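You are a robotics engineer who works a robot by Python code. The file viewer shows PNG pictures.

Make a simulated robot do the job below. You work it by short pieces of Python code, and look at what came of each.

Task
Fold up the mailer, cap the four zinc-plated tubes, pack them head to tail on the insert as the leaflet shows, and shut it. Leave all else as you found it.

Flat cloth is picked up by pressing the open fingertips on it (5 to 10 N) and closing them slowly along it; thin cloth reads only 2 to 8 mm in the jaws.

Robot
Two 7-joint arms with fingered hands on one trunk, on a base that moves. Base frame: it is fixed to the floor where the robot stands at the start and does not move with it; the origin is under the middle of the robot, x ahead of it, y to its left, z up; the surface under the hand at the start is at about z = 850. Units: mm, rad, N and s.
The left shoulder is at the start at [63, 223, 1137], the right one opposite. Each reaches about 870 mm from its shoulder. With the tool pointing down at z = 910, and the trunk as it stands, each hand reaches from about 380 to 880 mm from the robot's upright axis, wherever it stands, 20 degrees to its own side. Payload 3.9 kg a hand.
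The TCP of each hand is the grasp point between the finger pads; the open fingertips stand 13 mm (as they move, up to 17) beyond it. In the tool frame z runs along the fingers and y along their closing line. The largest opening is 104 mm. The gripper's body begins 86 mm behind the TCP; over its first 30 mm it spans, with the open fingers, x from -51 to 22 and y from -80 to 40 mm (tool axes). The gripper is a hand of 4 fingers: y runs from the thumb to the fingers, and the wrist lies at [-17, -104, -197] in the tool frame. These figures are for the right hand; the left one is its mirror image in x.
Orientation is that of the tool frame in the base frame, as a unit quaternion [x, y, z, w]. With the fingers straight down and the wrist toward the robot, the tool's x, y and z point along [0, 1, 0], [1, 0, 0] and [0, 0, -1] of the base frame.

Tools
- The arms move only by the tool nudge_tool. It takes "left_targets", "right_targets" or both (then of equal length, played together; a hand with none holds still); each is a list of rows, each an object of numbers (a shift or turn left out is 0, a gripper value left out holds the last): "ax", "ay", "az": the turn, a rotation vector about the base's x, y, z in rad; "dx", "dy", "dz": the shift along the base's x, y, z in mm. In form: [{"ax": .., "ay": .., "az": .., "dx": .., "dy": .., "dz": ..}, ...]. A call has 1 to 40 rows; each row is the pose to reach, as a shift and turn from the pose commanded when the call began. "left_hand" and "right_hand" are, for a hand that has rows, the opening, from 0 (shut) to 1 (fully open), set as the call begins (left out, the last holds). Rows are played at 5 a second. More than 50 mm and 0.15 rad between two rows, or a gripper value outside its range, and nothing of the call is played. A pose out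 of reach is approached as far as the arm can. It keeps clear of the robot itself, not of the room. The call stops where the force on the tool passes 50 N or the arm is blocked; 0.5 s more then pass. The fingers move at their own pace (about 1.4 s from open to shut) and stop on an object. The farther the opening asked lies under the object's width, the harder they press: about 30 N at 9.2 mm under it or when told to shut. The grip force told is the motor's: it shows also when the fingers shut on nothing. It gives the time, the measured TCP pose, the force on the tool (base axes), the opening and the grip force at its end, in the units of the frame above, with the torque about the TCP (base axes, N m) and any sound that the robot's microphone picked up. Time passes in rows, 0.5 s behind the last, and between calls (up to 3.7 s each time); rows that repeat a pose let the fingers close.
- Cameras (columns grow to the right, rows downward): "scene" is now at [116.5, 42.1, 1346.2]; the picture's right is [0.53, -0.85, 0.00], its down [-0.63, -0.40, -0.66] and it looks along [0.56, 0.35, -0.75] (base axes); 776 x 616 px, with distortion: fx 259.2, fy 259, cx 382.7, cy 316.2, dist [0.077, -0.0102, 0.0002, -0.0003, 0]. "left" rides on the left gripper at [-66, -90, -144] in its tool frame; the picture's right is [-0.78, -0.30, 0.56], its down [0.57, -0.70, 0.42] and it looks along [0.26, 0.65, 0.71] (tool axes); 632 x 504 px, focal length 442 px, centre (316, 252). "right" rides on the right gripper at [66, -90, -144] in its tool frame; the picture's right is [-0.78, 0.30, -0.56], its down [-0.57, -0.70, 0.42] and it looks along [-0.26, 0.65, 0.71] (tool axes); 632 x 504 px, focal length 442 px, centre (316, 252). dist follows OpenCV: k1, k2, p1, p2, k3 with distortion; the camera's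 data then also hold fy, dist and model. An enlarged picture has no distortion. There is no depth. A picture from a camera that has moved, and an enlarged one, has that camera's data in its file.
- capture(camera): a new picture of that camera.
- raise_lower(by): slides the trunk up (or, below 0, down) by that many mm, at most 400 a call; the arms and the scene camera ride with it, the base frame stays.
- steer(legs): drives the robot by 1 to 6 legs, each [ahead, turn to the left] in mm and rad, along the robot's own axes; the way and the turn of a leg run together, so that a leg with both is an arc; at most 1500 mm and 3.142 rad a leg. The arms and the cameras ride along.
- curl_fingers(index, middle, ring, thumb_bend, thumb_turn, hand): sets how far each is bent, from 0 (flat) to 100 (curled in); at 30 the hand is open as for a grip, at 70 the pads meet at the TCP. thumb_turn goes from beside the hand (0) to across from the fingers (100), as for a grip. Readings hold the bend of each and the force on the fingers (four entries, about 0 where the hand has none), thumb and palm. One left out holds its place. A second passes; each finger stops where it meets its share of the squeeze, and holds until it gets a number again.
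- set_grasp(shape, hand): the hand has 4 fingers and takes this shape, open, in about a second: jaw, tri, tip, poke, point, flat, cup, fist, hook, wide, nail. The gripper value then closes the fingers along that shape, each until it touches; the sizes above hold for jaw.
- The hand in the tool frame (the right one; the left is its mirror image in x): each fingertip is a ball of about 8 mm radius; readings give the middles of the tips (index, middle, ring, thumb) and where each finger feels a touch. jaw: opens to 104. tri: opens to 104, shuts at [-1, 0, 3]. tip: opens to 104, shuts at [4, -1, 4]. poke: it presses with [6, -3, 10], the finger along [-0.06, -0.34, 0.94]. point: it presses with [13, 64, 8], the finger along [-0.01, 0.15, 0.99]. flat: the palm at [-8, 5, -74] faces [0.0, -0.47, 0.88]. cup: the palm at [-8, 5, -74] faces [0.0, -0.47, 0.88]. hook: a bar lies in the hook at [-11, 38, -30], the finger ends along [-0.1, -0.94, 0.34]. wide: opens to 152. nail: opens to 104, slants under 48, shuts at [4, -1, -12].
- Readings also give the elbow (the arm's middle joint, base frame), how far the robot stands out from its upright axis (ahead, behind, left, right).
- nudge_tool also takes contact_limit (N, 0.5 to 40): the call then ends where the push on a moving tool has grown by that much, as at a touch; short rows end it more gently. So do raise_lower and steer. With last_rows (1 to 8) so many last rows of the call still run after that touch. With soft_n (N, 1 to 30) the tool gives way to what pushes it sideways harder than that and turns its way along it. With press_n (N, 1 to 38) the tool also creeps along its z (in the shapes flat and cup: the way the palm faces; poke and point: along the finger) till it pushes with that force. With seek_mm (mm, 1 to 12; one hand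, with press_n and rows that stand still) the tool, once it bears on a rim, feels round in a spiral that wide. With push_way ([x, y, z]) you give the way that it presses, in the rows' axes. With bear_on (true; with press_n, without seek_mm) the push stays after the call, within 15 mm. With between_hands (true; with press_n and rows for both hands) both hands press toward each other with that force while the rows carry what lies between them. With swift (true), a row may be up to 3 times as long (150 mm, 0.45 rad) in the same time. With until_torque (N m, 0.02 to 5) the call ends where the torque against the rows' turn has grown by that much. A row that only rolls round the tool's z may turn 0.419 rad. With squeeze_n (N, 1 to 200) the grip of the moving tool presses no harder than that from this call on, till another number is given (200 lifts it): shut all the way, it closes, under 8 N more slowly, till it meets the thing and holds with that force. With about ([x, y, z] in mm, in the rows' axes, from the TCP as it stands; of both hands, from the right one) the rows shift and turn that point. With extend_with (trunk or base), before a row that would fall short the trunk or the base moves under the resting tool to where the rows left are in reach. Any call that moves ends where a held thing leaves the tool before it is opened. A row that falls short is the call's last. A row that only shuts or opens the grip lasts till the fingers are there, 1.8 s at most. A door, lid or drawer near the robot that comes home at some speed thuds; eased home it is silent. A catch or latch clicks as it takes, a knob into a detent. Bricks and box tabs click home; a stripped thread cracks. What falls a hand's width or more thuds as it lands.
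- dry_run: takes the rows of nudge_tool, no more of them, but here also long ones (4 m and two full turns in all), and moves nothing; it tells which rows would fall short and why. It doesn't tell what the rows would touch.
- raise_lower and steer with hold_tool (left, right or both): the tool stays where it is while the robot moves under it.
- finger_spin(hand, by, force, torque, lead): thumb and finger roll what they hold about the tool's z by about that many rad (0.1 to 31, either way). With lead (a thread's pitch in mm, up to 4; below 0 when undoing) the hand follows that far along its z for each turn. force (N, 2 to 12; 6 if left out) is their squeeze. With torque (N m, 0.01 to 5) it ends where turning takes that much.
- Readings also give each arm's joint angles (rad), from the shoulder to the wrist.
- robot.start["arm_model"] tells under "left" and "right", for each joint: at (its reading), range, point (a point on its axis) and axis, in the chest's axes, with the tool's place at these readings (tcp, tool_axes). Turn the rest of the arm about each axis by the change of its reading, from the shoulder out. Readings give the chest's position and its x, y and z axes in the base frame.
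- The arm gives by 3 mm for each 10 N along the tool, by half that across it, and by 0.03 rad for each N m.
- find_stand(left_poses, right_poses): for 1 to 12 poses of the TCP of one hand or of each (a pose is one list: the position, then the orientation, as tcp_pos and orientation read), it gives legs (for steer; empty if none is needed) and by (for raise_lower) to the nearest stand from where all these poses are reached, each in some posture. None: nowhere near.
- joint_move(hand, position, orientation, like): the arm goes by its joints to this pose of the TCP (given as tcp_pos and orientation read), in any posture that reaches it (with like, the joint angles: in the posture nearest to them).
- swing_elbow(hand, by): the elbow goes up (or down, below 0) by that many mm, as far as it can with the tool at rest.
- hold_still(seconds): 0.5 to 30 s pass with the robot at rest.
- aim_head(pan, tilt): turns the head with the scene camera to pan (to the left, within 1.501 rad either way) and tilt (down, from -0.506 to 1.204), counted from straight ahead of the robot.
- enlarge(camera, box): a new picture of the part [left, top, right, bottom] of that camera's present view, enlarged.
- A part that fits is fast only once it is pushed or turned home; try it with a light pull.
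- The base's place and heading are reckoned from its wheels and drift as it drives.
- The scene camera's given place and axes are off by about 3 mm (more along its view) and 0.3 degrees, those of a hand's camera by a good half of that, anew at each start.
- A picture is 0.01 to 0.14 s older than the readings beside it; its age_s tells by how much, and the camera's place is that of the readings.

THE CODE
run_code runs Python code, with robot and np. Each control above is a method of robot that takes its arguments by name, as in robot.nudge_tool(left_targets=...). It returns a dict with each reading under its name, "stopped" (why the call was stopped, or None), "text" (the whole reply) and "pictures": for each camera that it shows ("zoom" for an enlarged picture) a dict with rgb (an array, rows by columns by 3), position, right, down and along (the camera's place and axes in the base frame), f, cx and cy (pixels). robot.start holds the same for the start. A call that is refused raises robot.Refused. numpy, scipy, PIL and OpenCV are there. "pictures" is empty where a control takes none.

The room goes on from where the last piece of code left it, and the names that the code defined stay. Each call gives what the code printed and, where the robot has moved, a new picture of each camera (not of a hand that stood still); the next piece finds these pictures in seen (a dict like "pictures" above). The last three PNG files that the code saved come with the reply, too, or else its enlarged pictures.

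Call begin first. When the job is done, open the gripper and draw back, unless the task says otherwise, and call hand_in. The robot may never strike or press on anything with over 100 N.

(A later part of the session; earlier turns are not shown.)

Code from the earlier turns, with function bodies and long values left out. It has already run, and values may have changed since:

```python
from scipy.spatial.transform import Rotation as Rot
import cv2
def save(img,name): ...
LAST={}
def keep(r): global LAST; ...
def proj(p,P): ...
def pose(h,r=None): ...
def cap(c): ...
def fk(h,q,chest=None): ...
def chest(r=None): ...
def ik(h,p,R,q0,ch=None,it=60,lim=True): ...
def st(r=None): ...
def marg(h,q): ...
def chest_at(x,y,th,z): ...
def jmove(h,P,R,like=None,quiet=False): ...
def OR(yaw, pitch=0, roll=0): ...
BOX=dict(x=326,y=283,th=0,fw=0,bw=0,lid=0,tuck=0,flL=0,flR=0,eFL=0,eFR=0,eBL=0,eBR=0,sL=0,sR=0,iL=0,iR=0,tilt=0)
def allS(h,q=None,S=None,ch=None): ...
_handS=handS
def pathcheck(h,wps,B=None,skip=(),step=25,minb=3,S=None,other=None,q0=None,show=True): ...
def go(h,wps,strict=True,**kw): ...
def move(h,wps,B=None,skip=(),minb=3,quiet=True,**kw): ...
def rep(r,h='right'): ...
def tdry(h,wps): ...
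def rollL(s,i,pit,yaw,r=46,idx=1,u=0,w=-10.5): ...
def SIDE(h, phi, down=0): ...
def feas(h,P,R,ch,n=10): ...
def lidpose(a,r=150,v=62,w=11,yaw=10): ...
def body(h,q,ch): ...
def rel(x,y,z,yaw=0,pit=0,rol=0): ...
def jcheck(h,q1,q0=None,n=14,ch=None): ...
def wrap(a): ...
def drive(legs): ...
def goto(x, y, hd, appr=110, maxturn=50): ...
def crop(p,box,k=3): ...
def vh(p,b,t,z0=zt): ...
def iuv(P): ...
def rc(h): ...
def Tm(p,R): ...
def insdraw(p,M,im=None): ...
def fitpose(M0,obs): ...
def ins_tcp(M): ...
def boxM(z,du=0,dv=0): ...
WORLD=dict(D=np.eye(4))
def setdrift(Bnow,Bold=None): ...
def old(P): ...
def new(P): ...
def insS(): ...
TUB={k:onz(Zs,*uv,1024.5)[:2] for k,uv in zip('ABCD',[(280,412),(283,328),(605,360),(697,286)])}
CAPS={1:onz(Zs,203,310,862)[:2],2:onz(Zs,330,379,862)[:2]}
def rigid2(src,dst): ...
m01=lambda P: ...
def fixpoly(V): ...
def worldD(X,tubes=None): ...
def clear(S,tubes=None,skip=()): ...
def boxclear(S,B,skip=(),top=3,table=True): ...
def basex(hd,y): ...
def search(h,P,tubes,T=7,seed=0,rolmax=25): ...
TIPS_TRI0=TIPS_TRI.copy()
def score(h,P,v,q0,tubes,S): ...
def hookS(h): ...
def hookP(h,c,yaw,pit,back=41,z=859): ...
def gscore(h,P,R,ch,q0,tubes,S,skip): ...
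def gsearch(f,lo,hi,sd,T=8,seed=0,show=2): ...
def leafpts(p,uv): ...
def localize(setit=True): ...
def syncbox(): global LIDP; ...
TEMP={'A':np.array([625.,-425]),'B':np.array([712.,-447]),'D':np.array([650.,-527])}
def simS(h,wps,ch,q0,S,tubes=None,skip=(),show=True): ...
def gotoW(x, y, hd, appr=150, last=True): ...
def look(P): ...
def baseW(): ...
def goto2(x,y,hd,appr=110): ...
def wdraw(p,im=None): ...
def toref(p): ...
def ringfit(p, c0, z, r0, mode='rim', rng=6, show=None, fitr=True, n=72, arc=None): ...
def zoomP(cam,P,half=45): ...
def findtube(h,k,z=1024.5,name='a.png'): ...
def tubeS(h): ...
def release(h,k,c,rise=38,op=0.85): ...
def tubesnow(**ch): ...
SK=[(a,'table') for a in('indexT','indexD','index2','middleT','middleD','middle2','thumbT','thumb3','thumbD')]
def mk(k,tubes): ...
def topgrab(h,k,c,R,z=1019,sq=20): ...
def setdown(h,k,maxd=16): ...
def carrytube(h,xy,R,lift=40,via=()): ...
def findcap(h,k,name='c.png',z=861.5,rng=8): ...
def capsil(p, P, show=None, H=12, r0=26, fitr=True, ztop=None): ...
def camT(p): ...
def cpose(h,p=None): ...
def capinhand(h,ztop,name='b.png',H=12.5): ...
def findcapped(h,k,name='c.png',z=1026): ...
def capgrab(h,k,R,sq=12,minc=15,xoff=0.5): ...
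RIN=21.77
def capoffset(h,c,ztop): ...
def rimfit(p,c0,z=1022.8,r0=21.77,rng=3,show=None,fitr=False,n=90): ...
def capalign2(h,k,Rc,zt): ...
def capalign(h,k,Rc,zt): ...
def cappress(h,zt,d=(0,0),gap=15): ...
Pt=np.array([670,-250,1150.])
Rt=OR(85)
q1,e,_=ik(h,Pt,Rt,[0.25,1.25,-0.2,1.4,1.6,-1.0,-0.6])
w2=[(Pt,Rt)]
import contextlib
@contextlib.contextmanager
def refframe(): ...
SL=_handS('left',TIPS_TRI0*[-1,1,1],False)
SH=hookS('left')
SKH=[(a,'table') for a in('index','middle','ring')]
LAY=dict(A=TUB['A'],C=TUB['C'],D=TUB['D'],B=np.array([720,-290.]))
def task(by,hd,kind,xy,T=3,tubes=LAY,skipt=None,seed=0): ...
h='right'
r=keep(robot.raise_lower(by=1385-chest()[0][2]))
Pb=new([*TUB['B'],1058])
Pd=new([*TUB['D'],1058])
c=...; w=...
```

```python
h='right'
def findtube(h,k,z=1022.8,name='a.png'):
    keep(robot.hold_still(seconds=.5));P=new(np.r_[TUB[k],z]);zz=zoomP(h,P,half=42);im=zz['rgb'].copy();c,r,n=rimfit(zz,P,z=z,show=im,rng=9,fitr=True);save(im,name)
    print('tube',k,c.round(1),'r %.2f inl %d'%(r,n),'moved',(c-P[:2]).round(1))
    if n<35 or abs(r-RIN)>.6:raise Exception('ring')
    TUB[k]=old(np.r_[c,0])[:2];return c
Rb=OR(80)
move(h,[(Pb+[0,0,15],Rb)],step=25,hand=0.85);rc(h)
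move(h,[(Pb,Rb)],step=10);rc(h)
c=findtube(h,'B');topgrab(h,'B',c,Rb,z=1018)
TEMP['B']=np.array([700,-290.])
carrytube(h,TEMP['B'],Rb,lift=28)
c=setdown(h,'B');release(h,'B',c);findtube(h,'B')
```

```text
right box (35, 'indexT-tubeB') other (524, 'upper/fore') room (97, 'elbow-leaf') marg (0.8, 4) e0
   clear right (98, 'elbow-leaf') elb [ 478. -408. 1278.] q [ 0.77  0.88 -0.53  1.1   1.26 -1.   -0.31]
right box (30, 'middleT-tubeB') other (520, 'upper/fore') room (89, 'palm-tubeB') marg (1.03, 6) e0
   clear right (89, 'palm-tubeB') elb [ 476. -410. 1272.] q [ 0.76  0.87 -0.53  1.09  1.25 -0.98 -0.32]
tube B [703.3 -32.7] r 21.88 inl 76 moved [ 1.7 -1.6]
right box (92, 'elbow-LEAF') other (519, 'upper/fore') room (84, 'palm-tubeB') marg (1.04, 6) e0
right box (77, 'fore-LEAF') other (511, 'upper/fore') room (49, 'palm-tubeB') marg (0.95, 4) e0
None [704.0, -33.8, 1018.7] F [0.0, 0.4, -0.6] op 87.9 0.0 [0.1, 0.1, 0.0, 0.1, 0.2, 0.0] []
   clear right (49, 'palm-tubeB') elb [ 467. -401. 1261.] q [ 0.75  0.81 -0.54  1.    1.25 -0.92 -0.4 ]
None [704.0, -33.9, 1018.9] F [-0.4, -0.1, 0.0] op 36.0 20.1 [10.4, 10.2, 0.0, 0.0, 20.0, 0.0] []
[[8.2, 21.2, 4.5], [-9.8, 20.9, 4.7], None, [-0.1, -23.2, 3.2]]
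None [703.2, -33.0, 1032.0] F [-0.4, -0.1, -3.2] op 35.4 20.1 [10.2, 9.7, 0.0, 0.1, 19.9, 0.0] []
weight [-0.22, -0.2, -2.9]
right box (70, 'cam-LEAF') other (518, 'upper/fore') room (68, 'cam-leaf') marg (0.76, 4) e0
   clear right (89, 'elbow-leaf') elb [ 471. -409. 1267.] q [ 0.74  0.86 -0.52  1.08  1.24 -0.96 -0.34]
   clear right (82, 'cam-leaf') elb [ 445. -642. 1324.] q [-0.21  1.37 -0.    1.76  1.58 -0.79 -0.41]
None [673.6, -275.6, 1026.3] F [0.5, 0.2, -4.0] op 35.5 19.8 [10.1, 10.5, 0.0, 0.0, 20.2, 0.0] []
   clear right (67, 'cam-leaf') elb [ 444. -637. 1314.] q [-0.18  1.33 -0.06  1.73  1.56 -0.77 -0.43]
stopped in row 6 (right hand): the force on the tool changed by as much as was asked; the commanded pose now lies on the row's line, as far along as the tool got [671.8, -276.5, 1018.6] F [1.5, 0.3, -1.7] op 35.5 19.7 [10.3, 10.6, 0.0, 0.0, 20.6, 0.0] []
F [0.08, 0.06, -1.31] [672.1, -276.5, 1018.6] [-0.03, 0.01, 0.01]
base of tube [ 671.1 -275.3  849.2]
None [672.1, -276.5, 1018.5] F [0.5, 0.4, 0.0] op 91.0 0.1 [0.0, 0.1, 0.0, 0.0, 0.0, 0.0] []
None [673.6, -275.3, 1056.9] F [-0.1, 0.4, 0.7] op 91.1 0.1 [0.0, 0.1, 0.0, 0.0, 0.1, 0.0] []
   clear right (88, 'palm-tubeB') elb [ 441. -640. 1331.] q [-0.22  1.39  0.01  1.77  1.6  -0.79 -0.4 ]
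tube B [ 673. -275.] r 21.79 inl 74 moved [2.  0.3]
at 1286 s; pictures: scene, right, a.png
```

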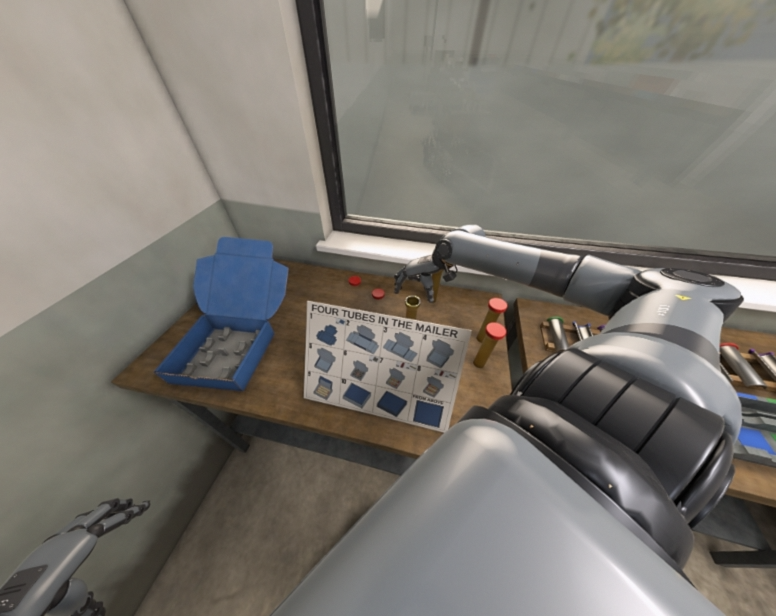

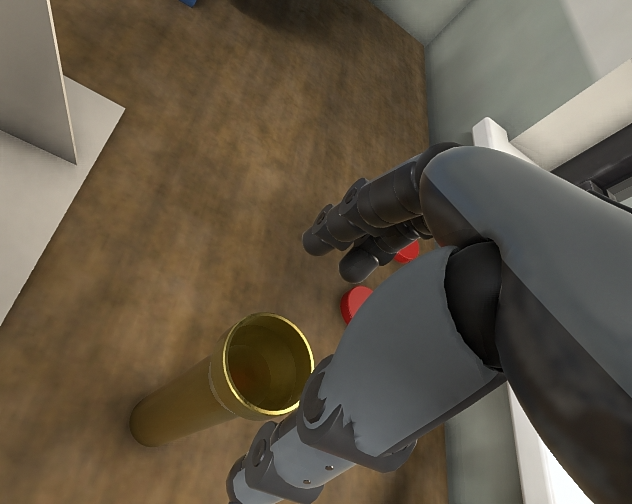

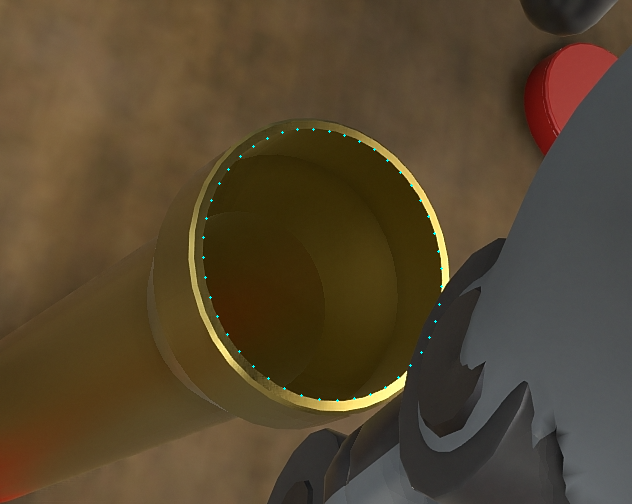

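```python
h='right';Rd=OR(48)
p0,R0=pose(h);Pd=new([*TUB['D'],1058])
move(h,[(p0+[0,0,15],None),(Pd+[0,0,15],Rd)],step=25,hand=0.8);rc(h)
move(h,[(Pd,Rd)],step=10);rc(h)
c=findtube(h,'D')
pathcheck(h,[(np.r_[c,1018],Rd)],skip=[('','tubeD')]);print(tdry(h,[(np.r_[c,1018],Rd)]))
```

```text
right box (36, 'middleT-tubeD') other (580, 'upper/fore') room (66, 'palm-back') marg (0.73, 4) e0
   clear right (66, 'palm-back') elb [ 488. -525. 1305.] q [ 0.45  1.21 -0.26  0.91  1.41 -0.91 -0.32]
right box (28, 'middleT-tubeD') other (575, 'upper/fore') room (66, 'palm-back') marg (0.84, 4) e0
   clear right (64, 'palm-back') elb [ 487. -513. 1299.] q [ 0.48  1.17 -0.28  0.85  1.4  -0.9  -0.35]
tube D [ 880.9 -323.8] r 21.72 inl 70 moved [ 3.9 -3.6]
right box (35, 'middleT-SILL') other (562, 'upper/fore') room (49, 'palm-tubeD') marg (0.66, 4) e0
every row is in reach
right fingertips at the last pose, as now bent (base frame): [[907.0, -281.0, 1015.0], [923.0, -295.0, 1015.0], [899.0, -349.0, 1073.0], [848.0, -362.0, 1016.0]]
at 1290 s; pictures: scene, right, a.png
```

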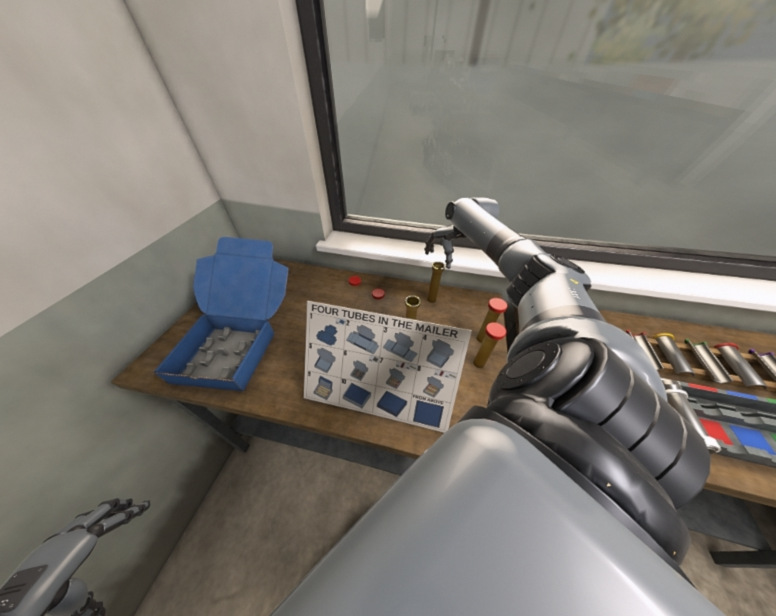

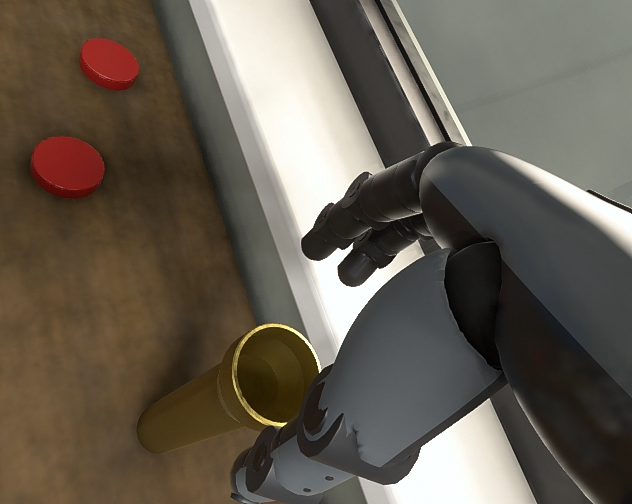

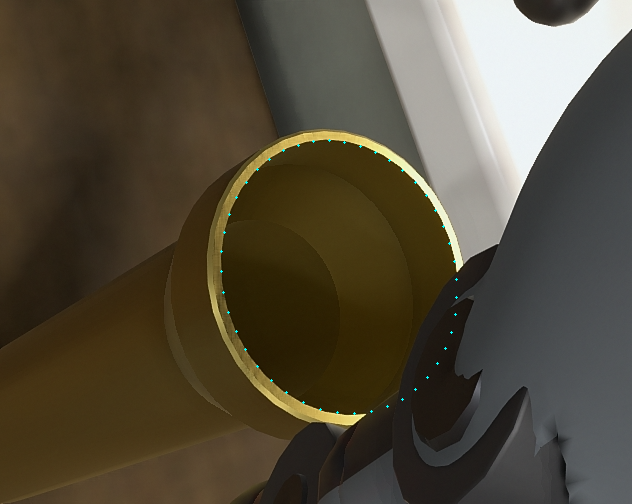

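```python
h='right'
for k in (1,2):
    cc,rr,n=findcap(h,k,'b.png')
    if n>60:CAPS[k]=old(np.r_[cc,0])[:2]
p=cap(h);im=p['rgb'].copy()
for y in range(-340,100,20):
    for (x,z,col) in((960-.04*y,943,(255,0,0)),(960-.04*y,978,(0,0,255)),(998,849.5,(0,255,0))):
        cv2.circle(im,tuple(int(v) for v in proj(p,new([x,y,z]))),2,col,-1)
save(im,'c.png')
topgrab(h,'D',c,Rd,z=1018)
TEMP['D']=np.array([790,-375.])
carrytube(h,TEMP['D'],OR(60),lift=24)
c=setdown(h,'D');release(h,'D',c);findtube(h,'D')
```

```text
cap 1 [892.1  21.3] r 26.47 inl 93 moved [0.6 4.1]
cap 2 [ 842.  -103.3] r 26.28 inl 100 moved [-1.5  2.9]
right box (45, 'middleP-BACK') other (573, 'upper/fore') room (62, 'palm-back') marg (0.79, 4) e0
right box (33, 'middleT-SILL') other (562, 'upper/fore') room (49, 'palm-tubeD') marg (0.67, 4) e0
None [880.8, -323.9, 1017.3] F [0.3, -0.1, 0.5] op 88.2 0.0 [0.1, 0.1, 0.0, 0.1, 0.0, 0.1] []
   clear right (49, 'palm-tubeD') elb [ 489. -492. 1284.] q [ 0.55  1.09 -0.29  0.68  1.41 -0.85 -0.49]
None [881.0, -323.9, 1017.6] F [1.0, 0.4, -0.4] op 35.3 19.9 [10.4, 10.1, 0.1, 0.1, 19.8, 0.0] []
[[6.4, 18.8, 3.5], [-8.7, 20.5, 4.4], None, [-0.2, -25.7, 3.0]]
None [880.4, -324.4, 1031.1] F [0.0, -0.1, -2.5] op 35.0 19.6 [10.2, 10.0, 0.0, 0.1, 19.8, 0.0] []
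weight [-0.08, 0.26, -2.73]
right box (48, 'ringK-BACK') other (570, 'upper/fore') room (63, 'palm-back') marg (0.77, 4) e0
   clear right (63, 'palm-back') elb [ 487. -508. 1291.] q [ 0.5   1.14 -0.27  0.8   1.4  -0.88 -0.41]
   clear right (120, 'palm-tubeB') elb [ 444. -644. 1329.] q [-0.25  1.39  0.02  1.52  1.59 -0.71 -0.29]
None [765.0, -358.3, 1025.7] F [-0.1, 0.0, -2.4] op 34.7 20.0 [8.4, 12.0, 0.1, 0.0, 19.9, 0.1] []
   clear right (108, 'palm-tubeB') elb [ 444. -642. 1320.] q [-0.21  1.35 -0.02  1.48  1.58 -0.7  -0.33]
stopped in row 4 (right hand): the force on the tool changed by as much as was asked; the commanded pose now lies on the row's line, as far along as the tool got [766.3, -358.8, 1020.6] F [-0.4, -0.3, -2.3] op 34.7 20.4 [8.4, 12.0, 0.0, 0.0, 20.0, 0.0] []
F [0.25, -0.12, -2.14] [766.2, -358.8, 1020.6] [0.0, 0.0, 0.0]
None [766.5, -358.8, 1020.7] F [-0.5, 0.4, -1.6] op 34.4 20.2 [8.1, 11.9, 0.0, 0.0, 20.1, 0.1] []
[-0.19, 0.12, -1.7]
base of tube [ 765.2 -358.1  852.6]
None [766.6, -358.8, 1020.5] F [0.2, -0.6, 0.3] op 87.7 0.1 [0.1, 0.1, 0.0, 0.1, 0.0, 0.1] []
None [764.0, -357.9, 1059.4] F [-0.6, -0.4, -0.5] op 87.7 0.1 [0.0, 0.0, 0.1, 0.0, 0.0, 0.0] []
   clear right (89, 'palm-tubeD') elb [ 445. -647. 1336.] q [-0.28  1.41  0.07  1.53  1.61 -0.74 -0.29]
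tube D [ 763.4 -362.8] r 21.76 inl 87 moved [-1.8 -4.8]
at 1310 s; pictures: scene, right, b.png, c.png, a.png
```

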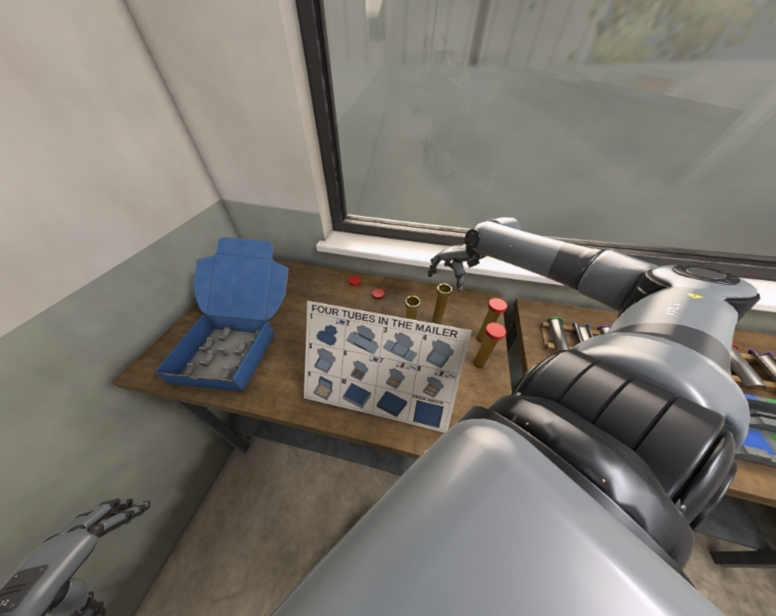

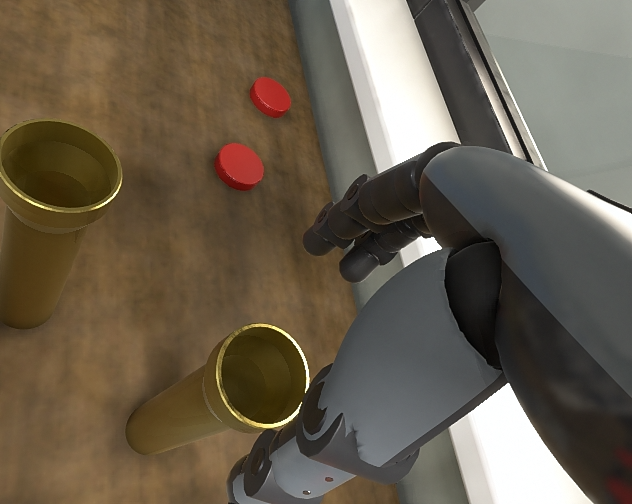

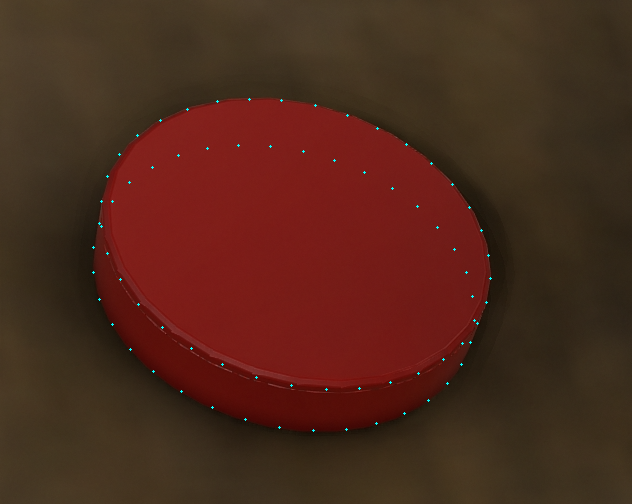

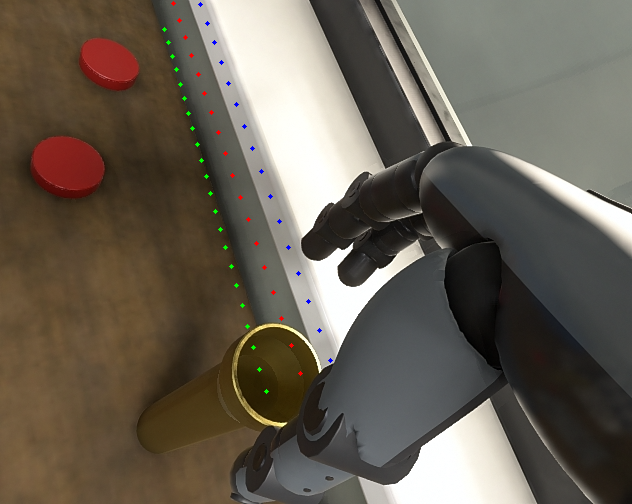

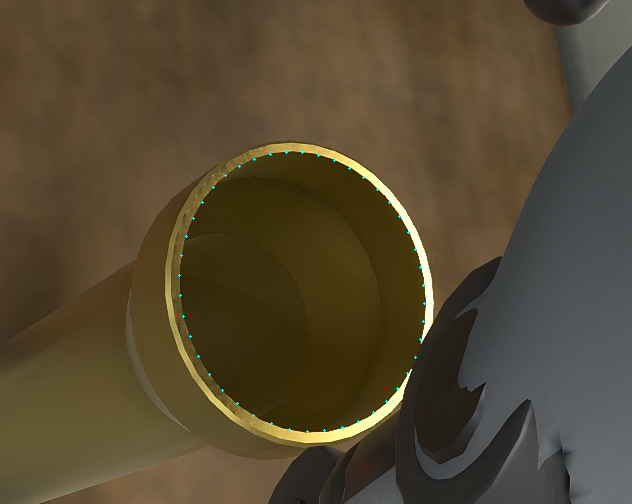

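```python
print(baseW());st()
```

```text
(np.float64(9.4), np.float64(-422.0), np.float64(55.7))
base [-15.7, -418.5, 0.989] chest [-14.7, -414.5, 1383.5] out [555.0, 236.0, 432.0, 685.0] elb [-345.2, -259.7, 1157.5] [444.9, -646.6, 1336.1] 
 qL [-0.517, 0.531, -0.07, 2.435, 0.627, -1.094, -0.225] 
 qR [-0.276, 1.412, 0.068, 1.532, 1.611, -0.74, -0.291]
at 1310 s; pictures: none, as the robot has not moved
```

```python
h='right'
r=keep(robot.raise_lower(by=1450-chest()[0][2]));rc(h)
p0,R0=pose(h);Pp,Rp=rel(400,-260,1200,25);print(Pp)
w=[(p0+[0,0,90],None),(np.array([560,-400,1230.]),OR(70)),(Pp,Rp)]
c=pathcheck(h,w);print(c['q'].round(2),tdry(h,w)[:100])
Pl,Rl=rel(380,230,1250,-10);c=pathcheck('left',[(Pl,Rl)]);print(c['q'].round(2),tdry('left',[(Pl,Rl)])[:100])
```

```text
clear right (155, 'palm-tubeD') elb [ 441. -647. 1407.] q [-0.27  1.41  0.06  1.53  1.61 -0.74 -0.29]
[ 422.03423124 -222.98591081 1200.        ]
right box (79, 'middleT-LEAF') other (434, 'indexT/indexD') room (149, 'palm-leaf') marg (0.0, 1) e16
[-1.15  1.79  0.7   2.51  0.94 -0.55  0.72] right hand would fall short: row 5 (row 5: joint 2, 4, 5 at its end (1 is at the shoulder); short by
left box (329, 'indexT-TABLE') other (437, 'elbow/upper') room (393, 'elbow-table') marg (0.0, 2) e33
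[ 0.14 -0.4  -0.    2.51 -0.33 -2.01 -0.43] left hand would fall short: row 2 (row 2: joint 2, 4 at its end (1 is at the shoulder); short by 49.
at 1311 s; pictures: scene, right, left
```

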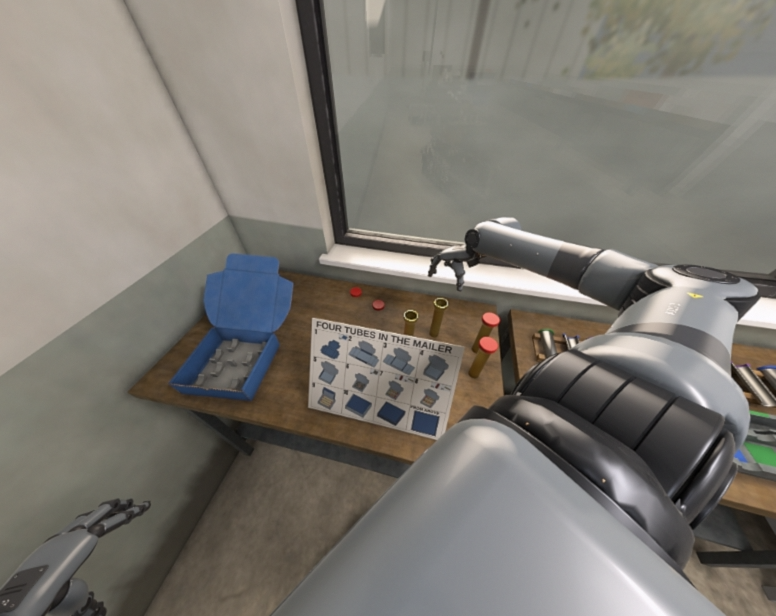

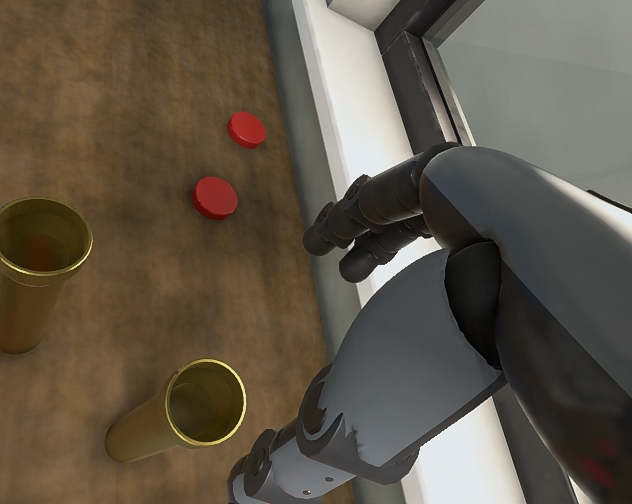

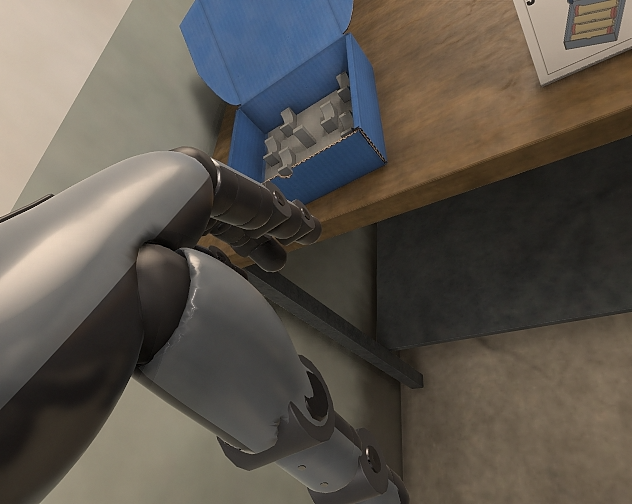

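```python
h='right'
Pp,Rp=rel(480,-280,1200,20)
w=[(p0+[0,0,80],None),(np.array([600,-300,1210.]),OR(70)),(Pp,Rp)]
c=pathcheck(h,w);print(c['q'].round(2),tdry(h,w)[:100])
for x,y,z,yw in((460,260,1200,0),(480,280,1195,10),(480,280,1195,-15)):
    Pl,Rl=rel(x,y,z,yw);c=pathcheck('left',[(Pl,Rl)]);print(c['q'].round(2),tdry('left',[(Pl,Rl)])[:100],fk('left',c['q'],chest())[2][3].round())
```

```text
right box (74, 'middleT-LEAF') other (464, 'cam/fore') room (145, 'palm-leaf') marg (0.17, 4) e0
[-0.57  2.15  0.12  2.33  0.89 -0.34  1.07] every row is in reach
right fingertips at the last pose, as now bent (base frame): [[484.0, -113.0, 
left box (323, 'indexT-TABLE') other (587, 'fore/upper') room (412, 'palm-wall') marg (0.03, 4) e0
[-0.05  0.47 -0.11  2.45  0.29 -1.66  0.42] every row is in reach
left fingertips at the last pose, as now bent (base frame): [[63.0, 156.0, 119 [-262. -151. 1190.]
left box (320, 'indexT-TABLE') other (598, 'fore/upper') room (388, 'palm-wall') marg (0.06, 4) e0
[-0.    0.42 -0.11  2.36  0.17 -1.68  0.5 ] every row is in reach
left fingertips at the last pose, as now bent (base frame): [[49.0, 190.0, 119 [-243. -145. 1185.]
left box (322, 'indexT-TABLE') other (612, 'upper/upper') room (379, 'palm-wall') marg (0.07, 4) e0
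[-0.04  0.6   0.01  2.36  0.62 -1.53  0.19] every row is in reach
left fingertips at the last pose, as now bent (base frame): [[67.0, 171.0, 119 [-289. -127. 1211.]
at 1311 s; pictures: scene
```

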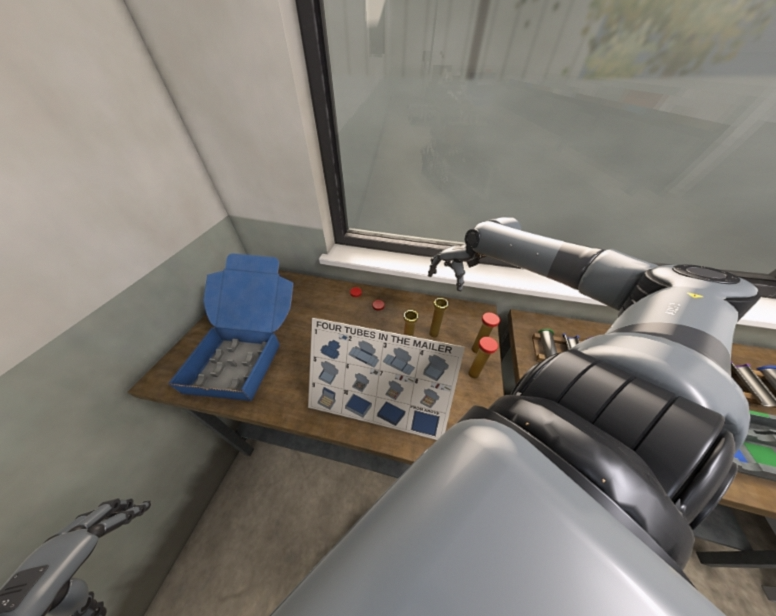

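```python
h='right'
r=go(h,w,step=25,quiet=True);rep(r,h);rc(h)
move('left',[rel(510,285,1200,0)],step=25);rc('left')
drive([(-150,0)])
move('right',[rel(410,-270,1090,25)],step=25);rc('right');st()
gotoW(0,-120,-55,appr=150,last=False);st();print(baseW())
```

```text
None [483.4, -167.0, 1200.6] F [0.4, 0.0, -0.2] op 87.8 0.0 [0.0, 0.1, 0.0, 0.0, 0.0, 0.0] []
   clear right (145, 'palm-leaf') elb [ 450. -571. 1585.] q [-0.6   2.13  0.16  2.33  0.93 -0.36  1.02]
left box (316, 'ringD-WALL') other (422, 'cam/cam') room (357, 'palm-wall') marg (0.08, 4) e0
   clear left (357, 'palm-wall') elb [-253. -113. 1199.] q [ 0.07  0.52 -0.06  2.27  0.38 -1.61  0.39]
drive [-98.6, -538.5, 0.986] None []
right box (103, 'middleT-LEAF') other (425, 'cam/cam') room (132, 'palm-leaf') marg (0.0, 1) e0
   clear right (132, 'palm-leaf') elb [ 383. -666. 1555.] q [-1.18  2.22  0.3   2.12 -0.59 -0.21  2.3 ]
base [-98.6, -538.4, 0.986] chest [-98.1, -539.7, 1450.9] out [587.0, 235.0, 436.0, 548.0] elb [-336.8, -239.7, 1200.7] [383.1, -666.1, 1555.3] 
 qL [0.066, 0.518, -0.061, 2.272, 0.377, -1.604, 0.387] 
 qR [-1.18, 2.218, 0.305, 2.121, -0.593, -0.208, 2.3]
[[-35.6, 0.0], [0.0, -2.56], [-572.82, 0.0], [0.0, 0.63]]
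drive [-89.9, 2.3, -0.983] None []
base [-89.9, 2.3, -0.983] chest [-90.6, 2.8, 1451.7] out [587.0, 235.0, 436.0, 546.0] elb [279.0, 106.1, 1202.3] [-392.5, -395.3, 1559.3] 
 qL [0.066, 0.518, -0.063, 2.272, 0.375, -1.602, 0.389] 
 qR [-1.166, 2.234, 0.291, 2.114, -0.634, -0.204, 2.356]
(np.float64(-57.7), np.float64(-0.0), np.float64(-57.3))
at 1333 s; pictures: scene, right, left
```

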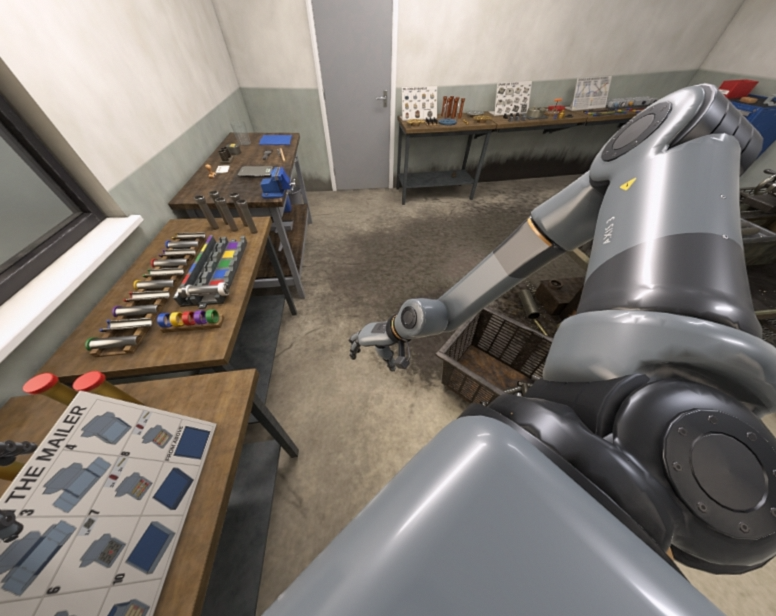

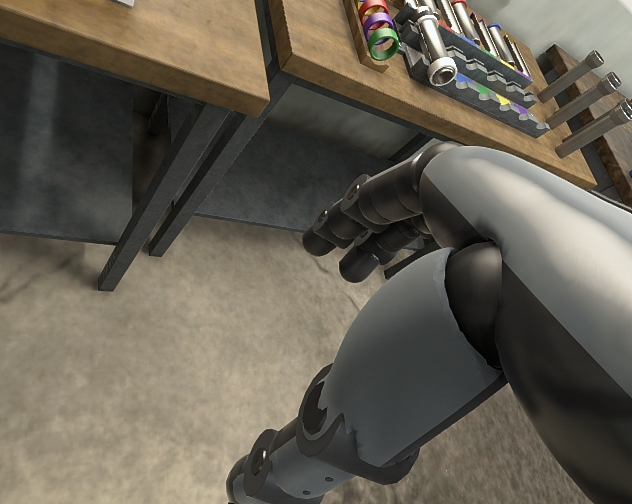

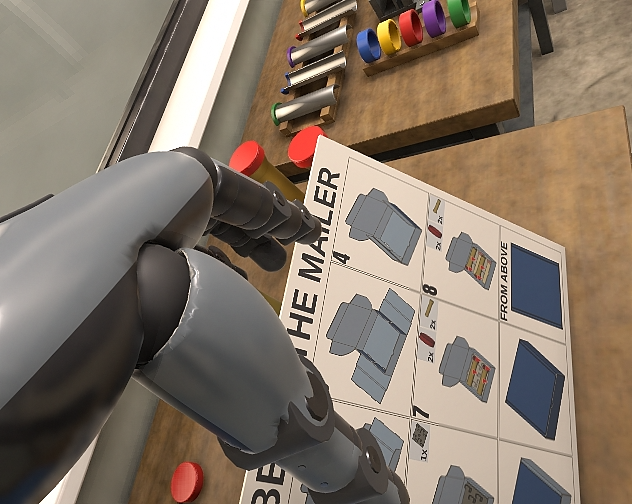

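```python
Pp,Rp=rel(410,-260,1090,25)
q1,e,_=ik('right',Pp,Rp,[-0.5,0.53,-0.07,2.4,0.6,-1.1,-0.2]);print(q1.round(2),e)
q0=np.array(LAST['right_joint angles']);print([fk('right',q0+(q1-q0)*f,chest())[0].round() for f in (.25,.5,.75)])
if jcheck('right',q1)>80:r=jmove('right',Pp,Rp,like=q1,quiet=True);rc('right')
look(new([470,-240,980]));localize();print(baseW())
```

```text
[-0.39  0.54 -0.09  2.39  0.55 -1.23 -0.08] 0.025122869627633364
[array([-144., -595., 1157.]), array([-216., -620., 1159.]), array([-203., -569., 1106.])]
right joint path: box (398, 'indexT-TABLE') other (434, 'fore/cam') room (398, 'indexT-table') zmin 1071
   clear right (482, 'palm-table') elb [-408. -192. 1214.] q [-0.39  0.56 -0.09  2.4   0.56 -1.22 -0.06]
localize: inliers 347 of 591 rms 1.3 shift [ 19.2 -19.6  -1.9]
(np.float64(-85.0), np.float64(1.6), np.float64(-55.4))
at 1338 s; pictures: scene, right, 1383_zoom.png
```

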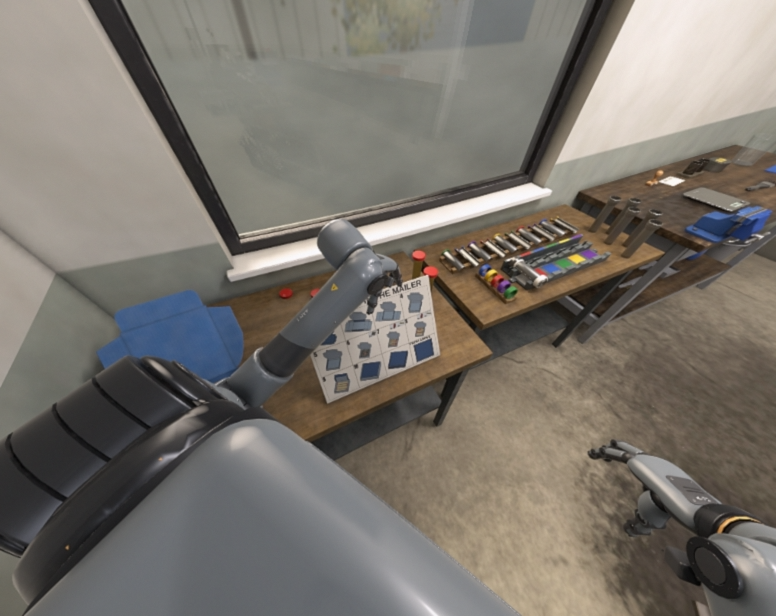

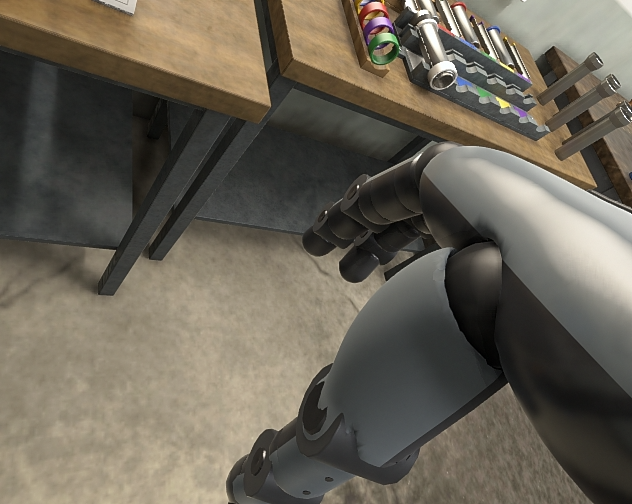

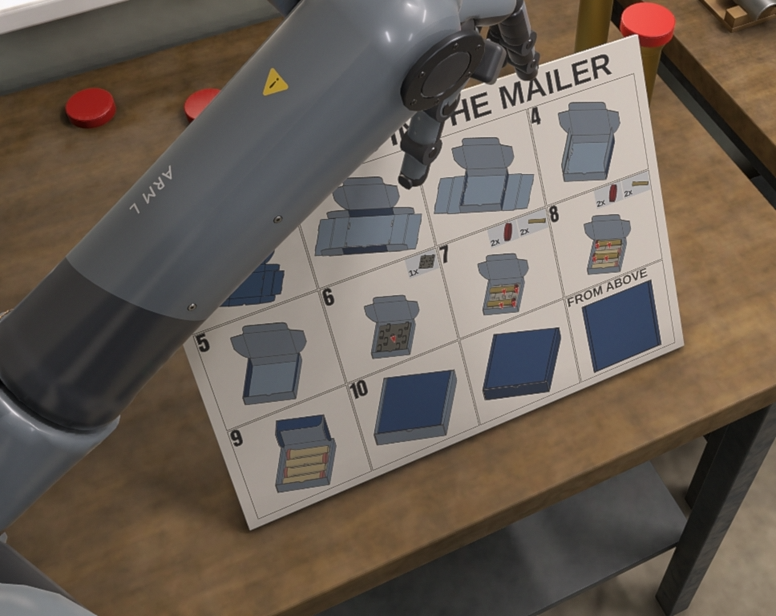

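```python
drive([(148,0)]);rc('left')
look(new([470,-240,980]));localize();print(baseW());st()
dth=np.degrees(np.arctan2(WORLD['D'][1,0],WORLD['D'][0,0]));print(dth,new([*CAPS[1],0]),new([*CAPS[2],0]))
```

```text
drive [-7.2, -118.1, -0.979] None []
   clear left (111, 'elbow-leaf') elb [ 363.  -16. 1199.] q [ 0.07  0.52 -0.06  2.27  0.38 -1.6   0.39]
localize: inliers 400 of 733 rms 1.6 shift [-1.1  0.1 -0.2]
(np.float64(0.4), np.float64(-118.7), np.float64(-55.0))
base [-7.2, -118.0, -0.979] chest [-9.3, -120.9, 1450.4] out [587.0, 240.0, 436.0, 445.0] elb [362.7, -16.4, 1199.4] [-328.1, -313.2, 1215.0] 
 qL [0.068, 0.518, -0.061, 2.272, 0.377, -1.604, 0.389] 
 qR [-0.393, 0.565, -0.093, 2.393, 0.56, -1.218, -0.056]
1.0934339993926496 [918.95873866 -14.47672745   0.        ] [ 864.42123154 -137.19208601    0.        ]
at 1341 s; pictures: scene, right, left, 1388_zoom.png
```

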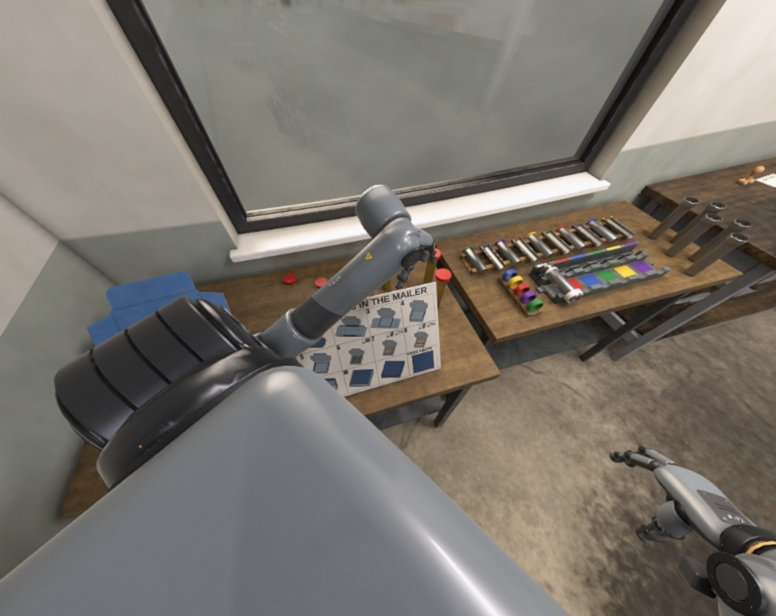

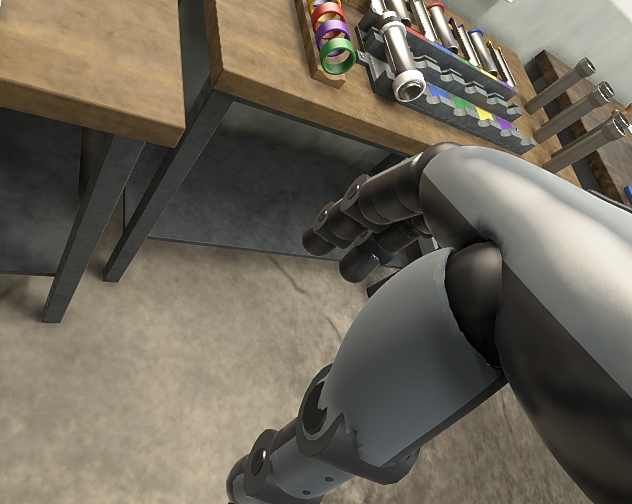

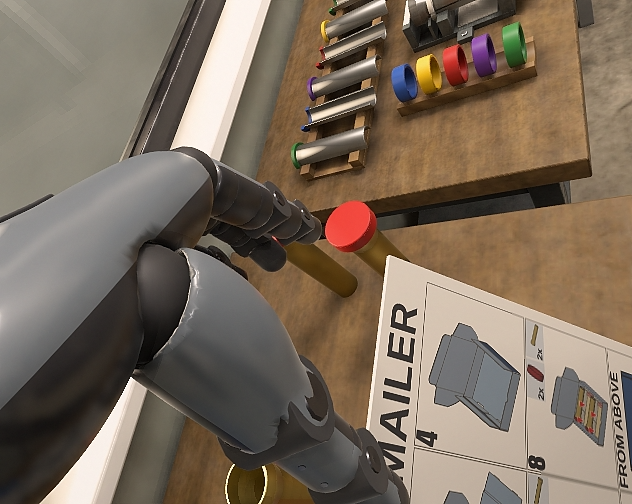

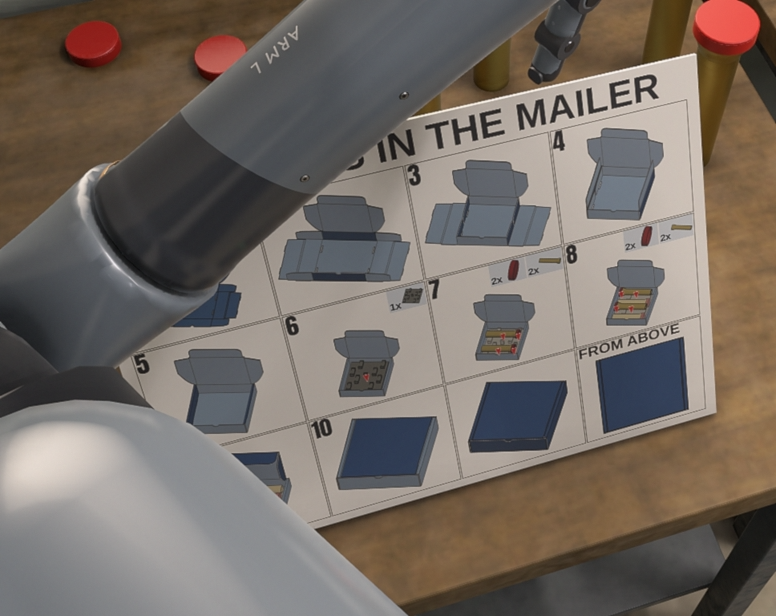

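```python
h='left';ch0=chest();P2=new(np.r_[CAPS[2],862])
def simseq(h,seq,S,skip,q0=None,step=30):
    # seq of (P,R,cz): trunk change first (tool rides), then straight move
    q=np.array(LAST[h+'_joint angles'] if q0 is None else q0,float);ch=chest();wc=(999,'');mm=(9,0);em=0
    for P,Q,cz in seq:
        if cz is not None:ch=(np.r_[ch[0][:2],cz],ch[1])
        p,T,_,_=fk(h,q,ch);R=Rot.from_matrix(T);dv=(Q*R.inv()).as_rotvec();n=max(1,int(np.ceil(max(np.linalg.norm(P-p)/step,np.linalg.norm(dv)/.1))))
        for i in range(0,n+1):
            q,e,_=ik(h,p+(P-p)*i/n,Rot.from_rotvec(dv*i/n)*R,q,ch);A=allS(h,q,S,ch);em=max(em,e)
            wc=min(wc,boxclear(A,BOX,[(a,b.upper() if b[:4]!='tube' else b) for a,b in skip],1)[0]);mm=min(mm,marg(h,q))
    return wc,mm,round(em),q.round(2),fk(h,q,ch)[2][3].round()
for yaw in (-45,-25,-5):
    for cz in (1350,1290,1230):
        R=OR(yaw);zt_=1190
        print(yaw,cz,*simseq(h,[(np.r_[P2[:2]-[40,-20],1200],R,None),(np.r_[P2[:2],1200-(1450-cz)-10],R,cz),(P2,R,None)],SL,SK))
```

```text
-45 1350 (2, 'fore-LEAF') (0.24, 4) 20 [ 0.44  0.96 -0.25  0.48  1.59 -0.69 -0.77] [ 474.  -43. 1214.]
-45 1290 (-50, 'fore-LEAF') (0.24, 4) 0 [ 0.35  0.84  0.4   0.74  0.93 -0.96 -0.65] [ 458.  -33. 1129.]
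-45 1230 (-35, 'fore-LEAF') (0.24, 4) 0 [ 0.27  0.86  0.45  0.96  0.89 -1.09 -0.51] [ 453.  -11. 1068.]
-25 1350 (-33, 'fore-LEAF') (0.24, 4) 0 [ 0.36  0.73  0.33  0.64  0.66 -0.7  -0.2 ] [ 445.  -53. 1169.]
-25 1290 (-41, 'fore-LEAF') (0.24, 4) 0 [ 0.25  0.74  0.39  0.95  0.6  -0.89 -0.07] [ 433.  -23. 1099.]
-25 1230 (-40, 'fore-LEAF') (0.24, 4) 0 [ 0.21  0.78  0.43  1.12  0.59 -1.04 -0.01] [ 434.   -7. 1044.]
-5 1350 (-48, 'fore-LEAF') (0.24, 4) 0 [ 0.33  0.67  0.27  0.72  0.26 -0.71  0.46] [ 430.  -55. 1152.]
-5 1290 (-44, 'fore-LEAF') (0.24, 4) 0 [ 0.24  0.69  0.33  0.98  0.27 -0.92  0.47] [ 424.  -30. 1088.]
-5 1230 (-51, 'fore-LEAF') (0.24, 4) 0 [ 0.21  0.73  0.38  1.15  0.3  -1.08  0.46] [ 426.  -17. 1033.]
at 1341 s; pictures: none, as the robot has not moved
```

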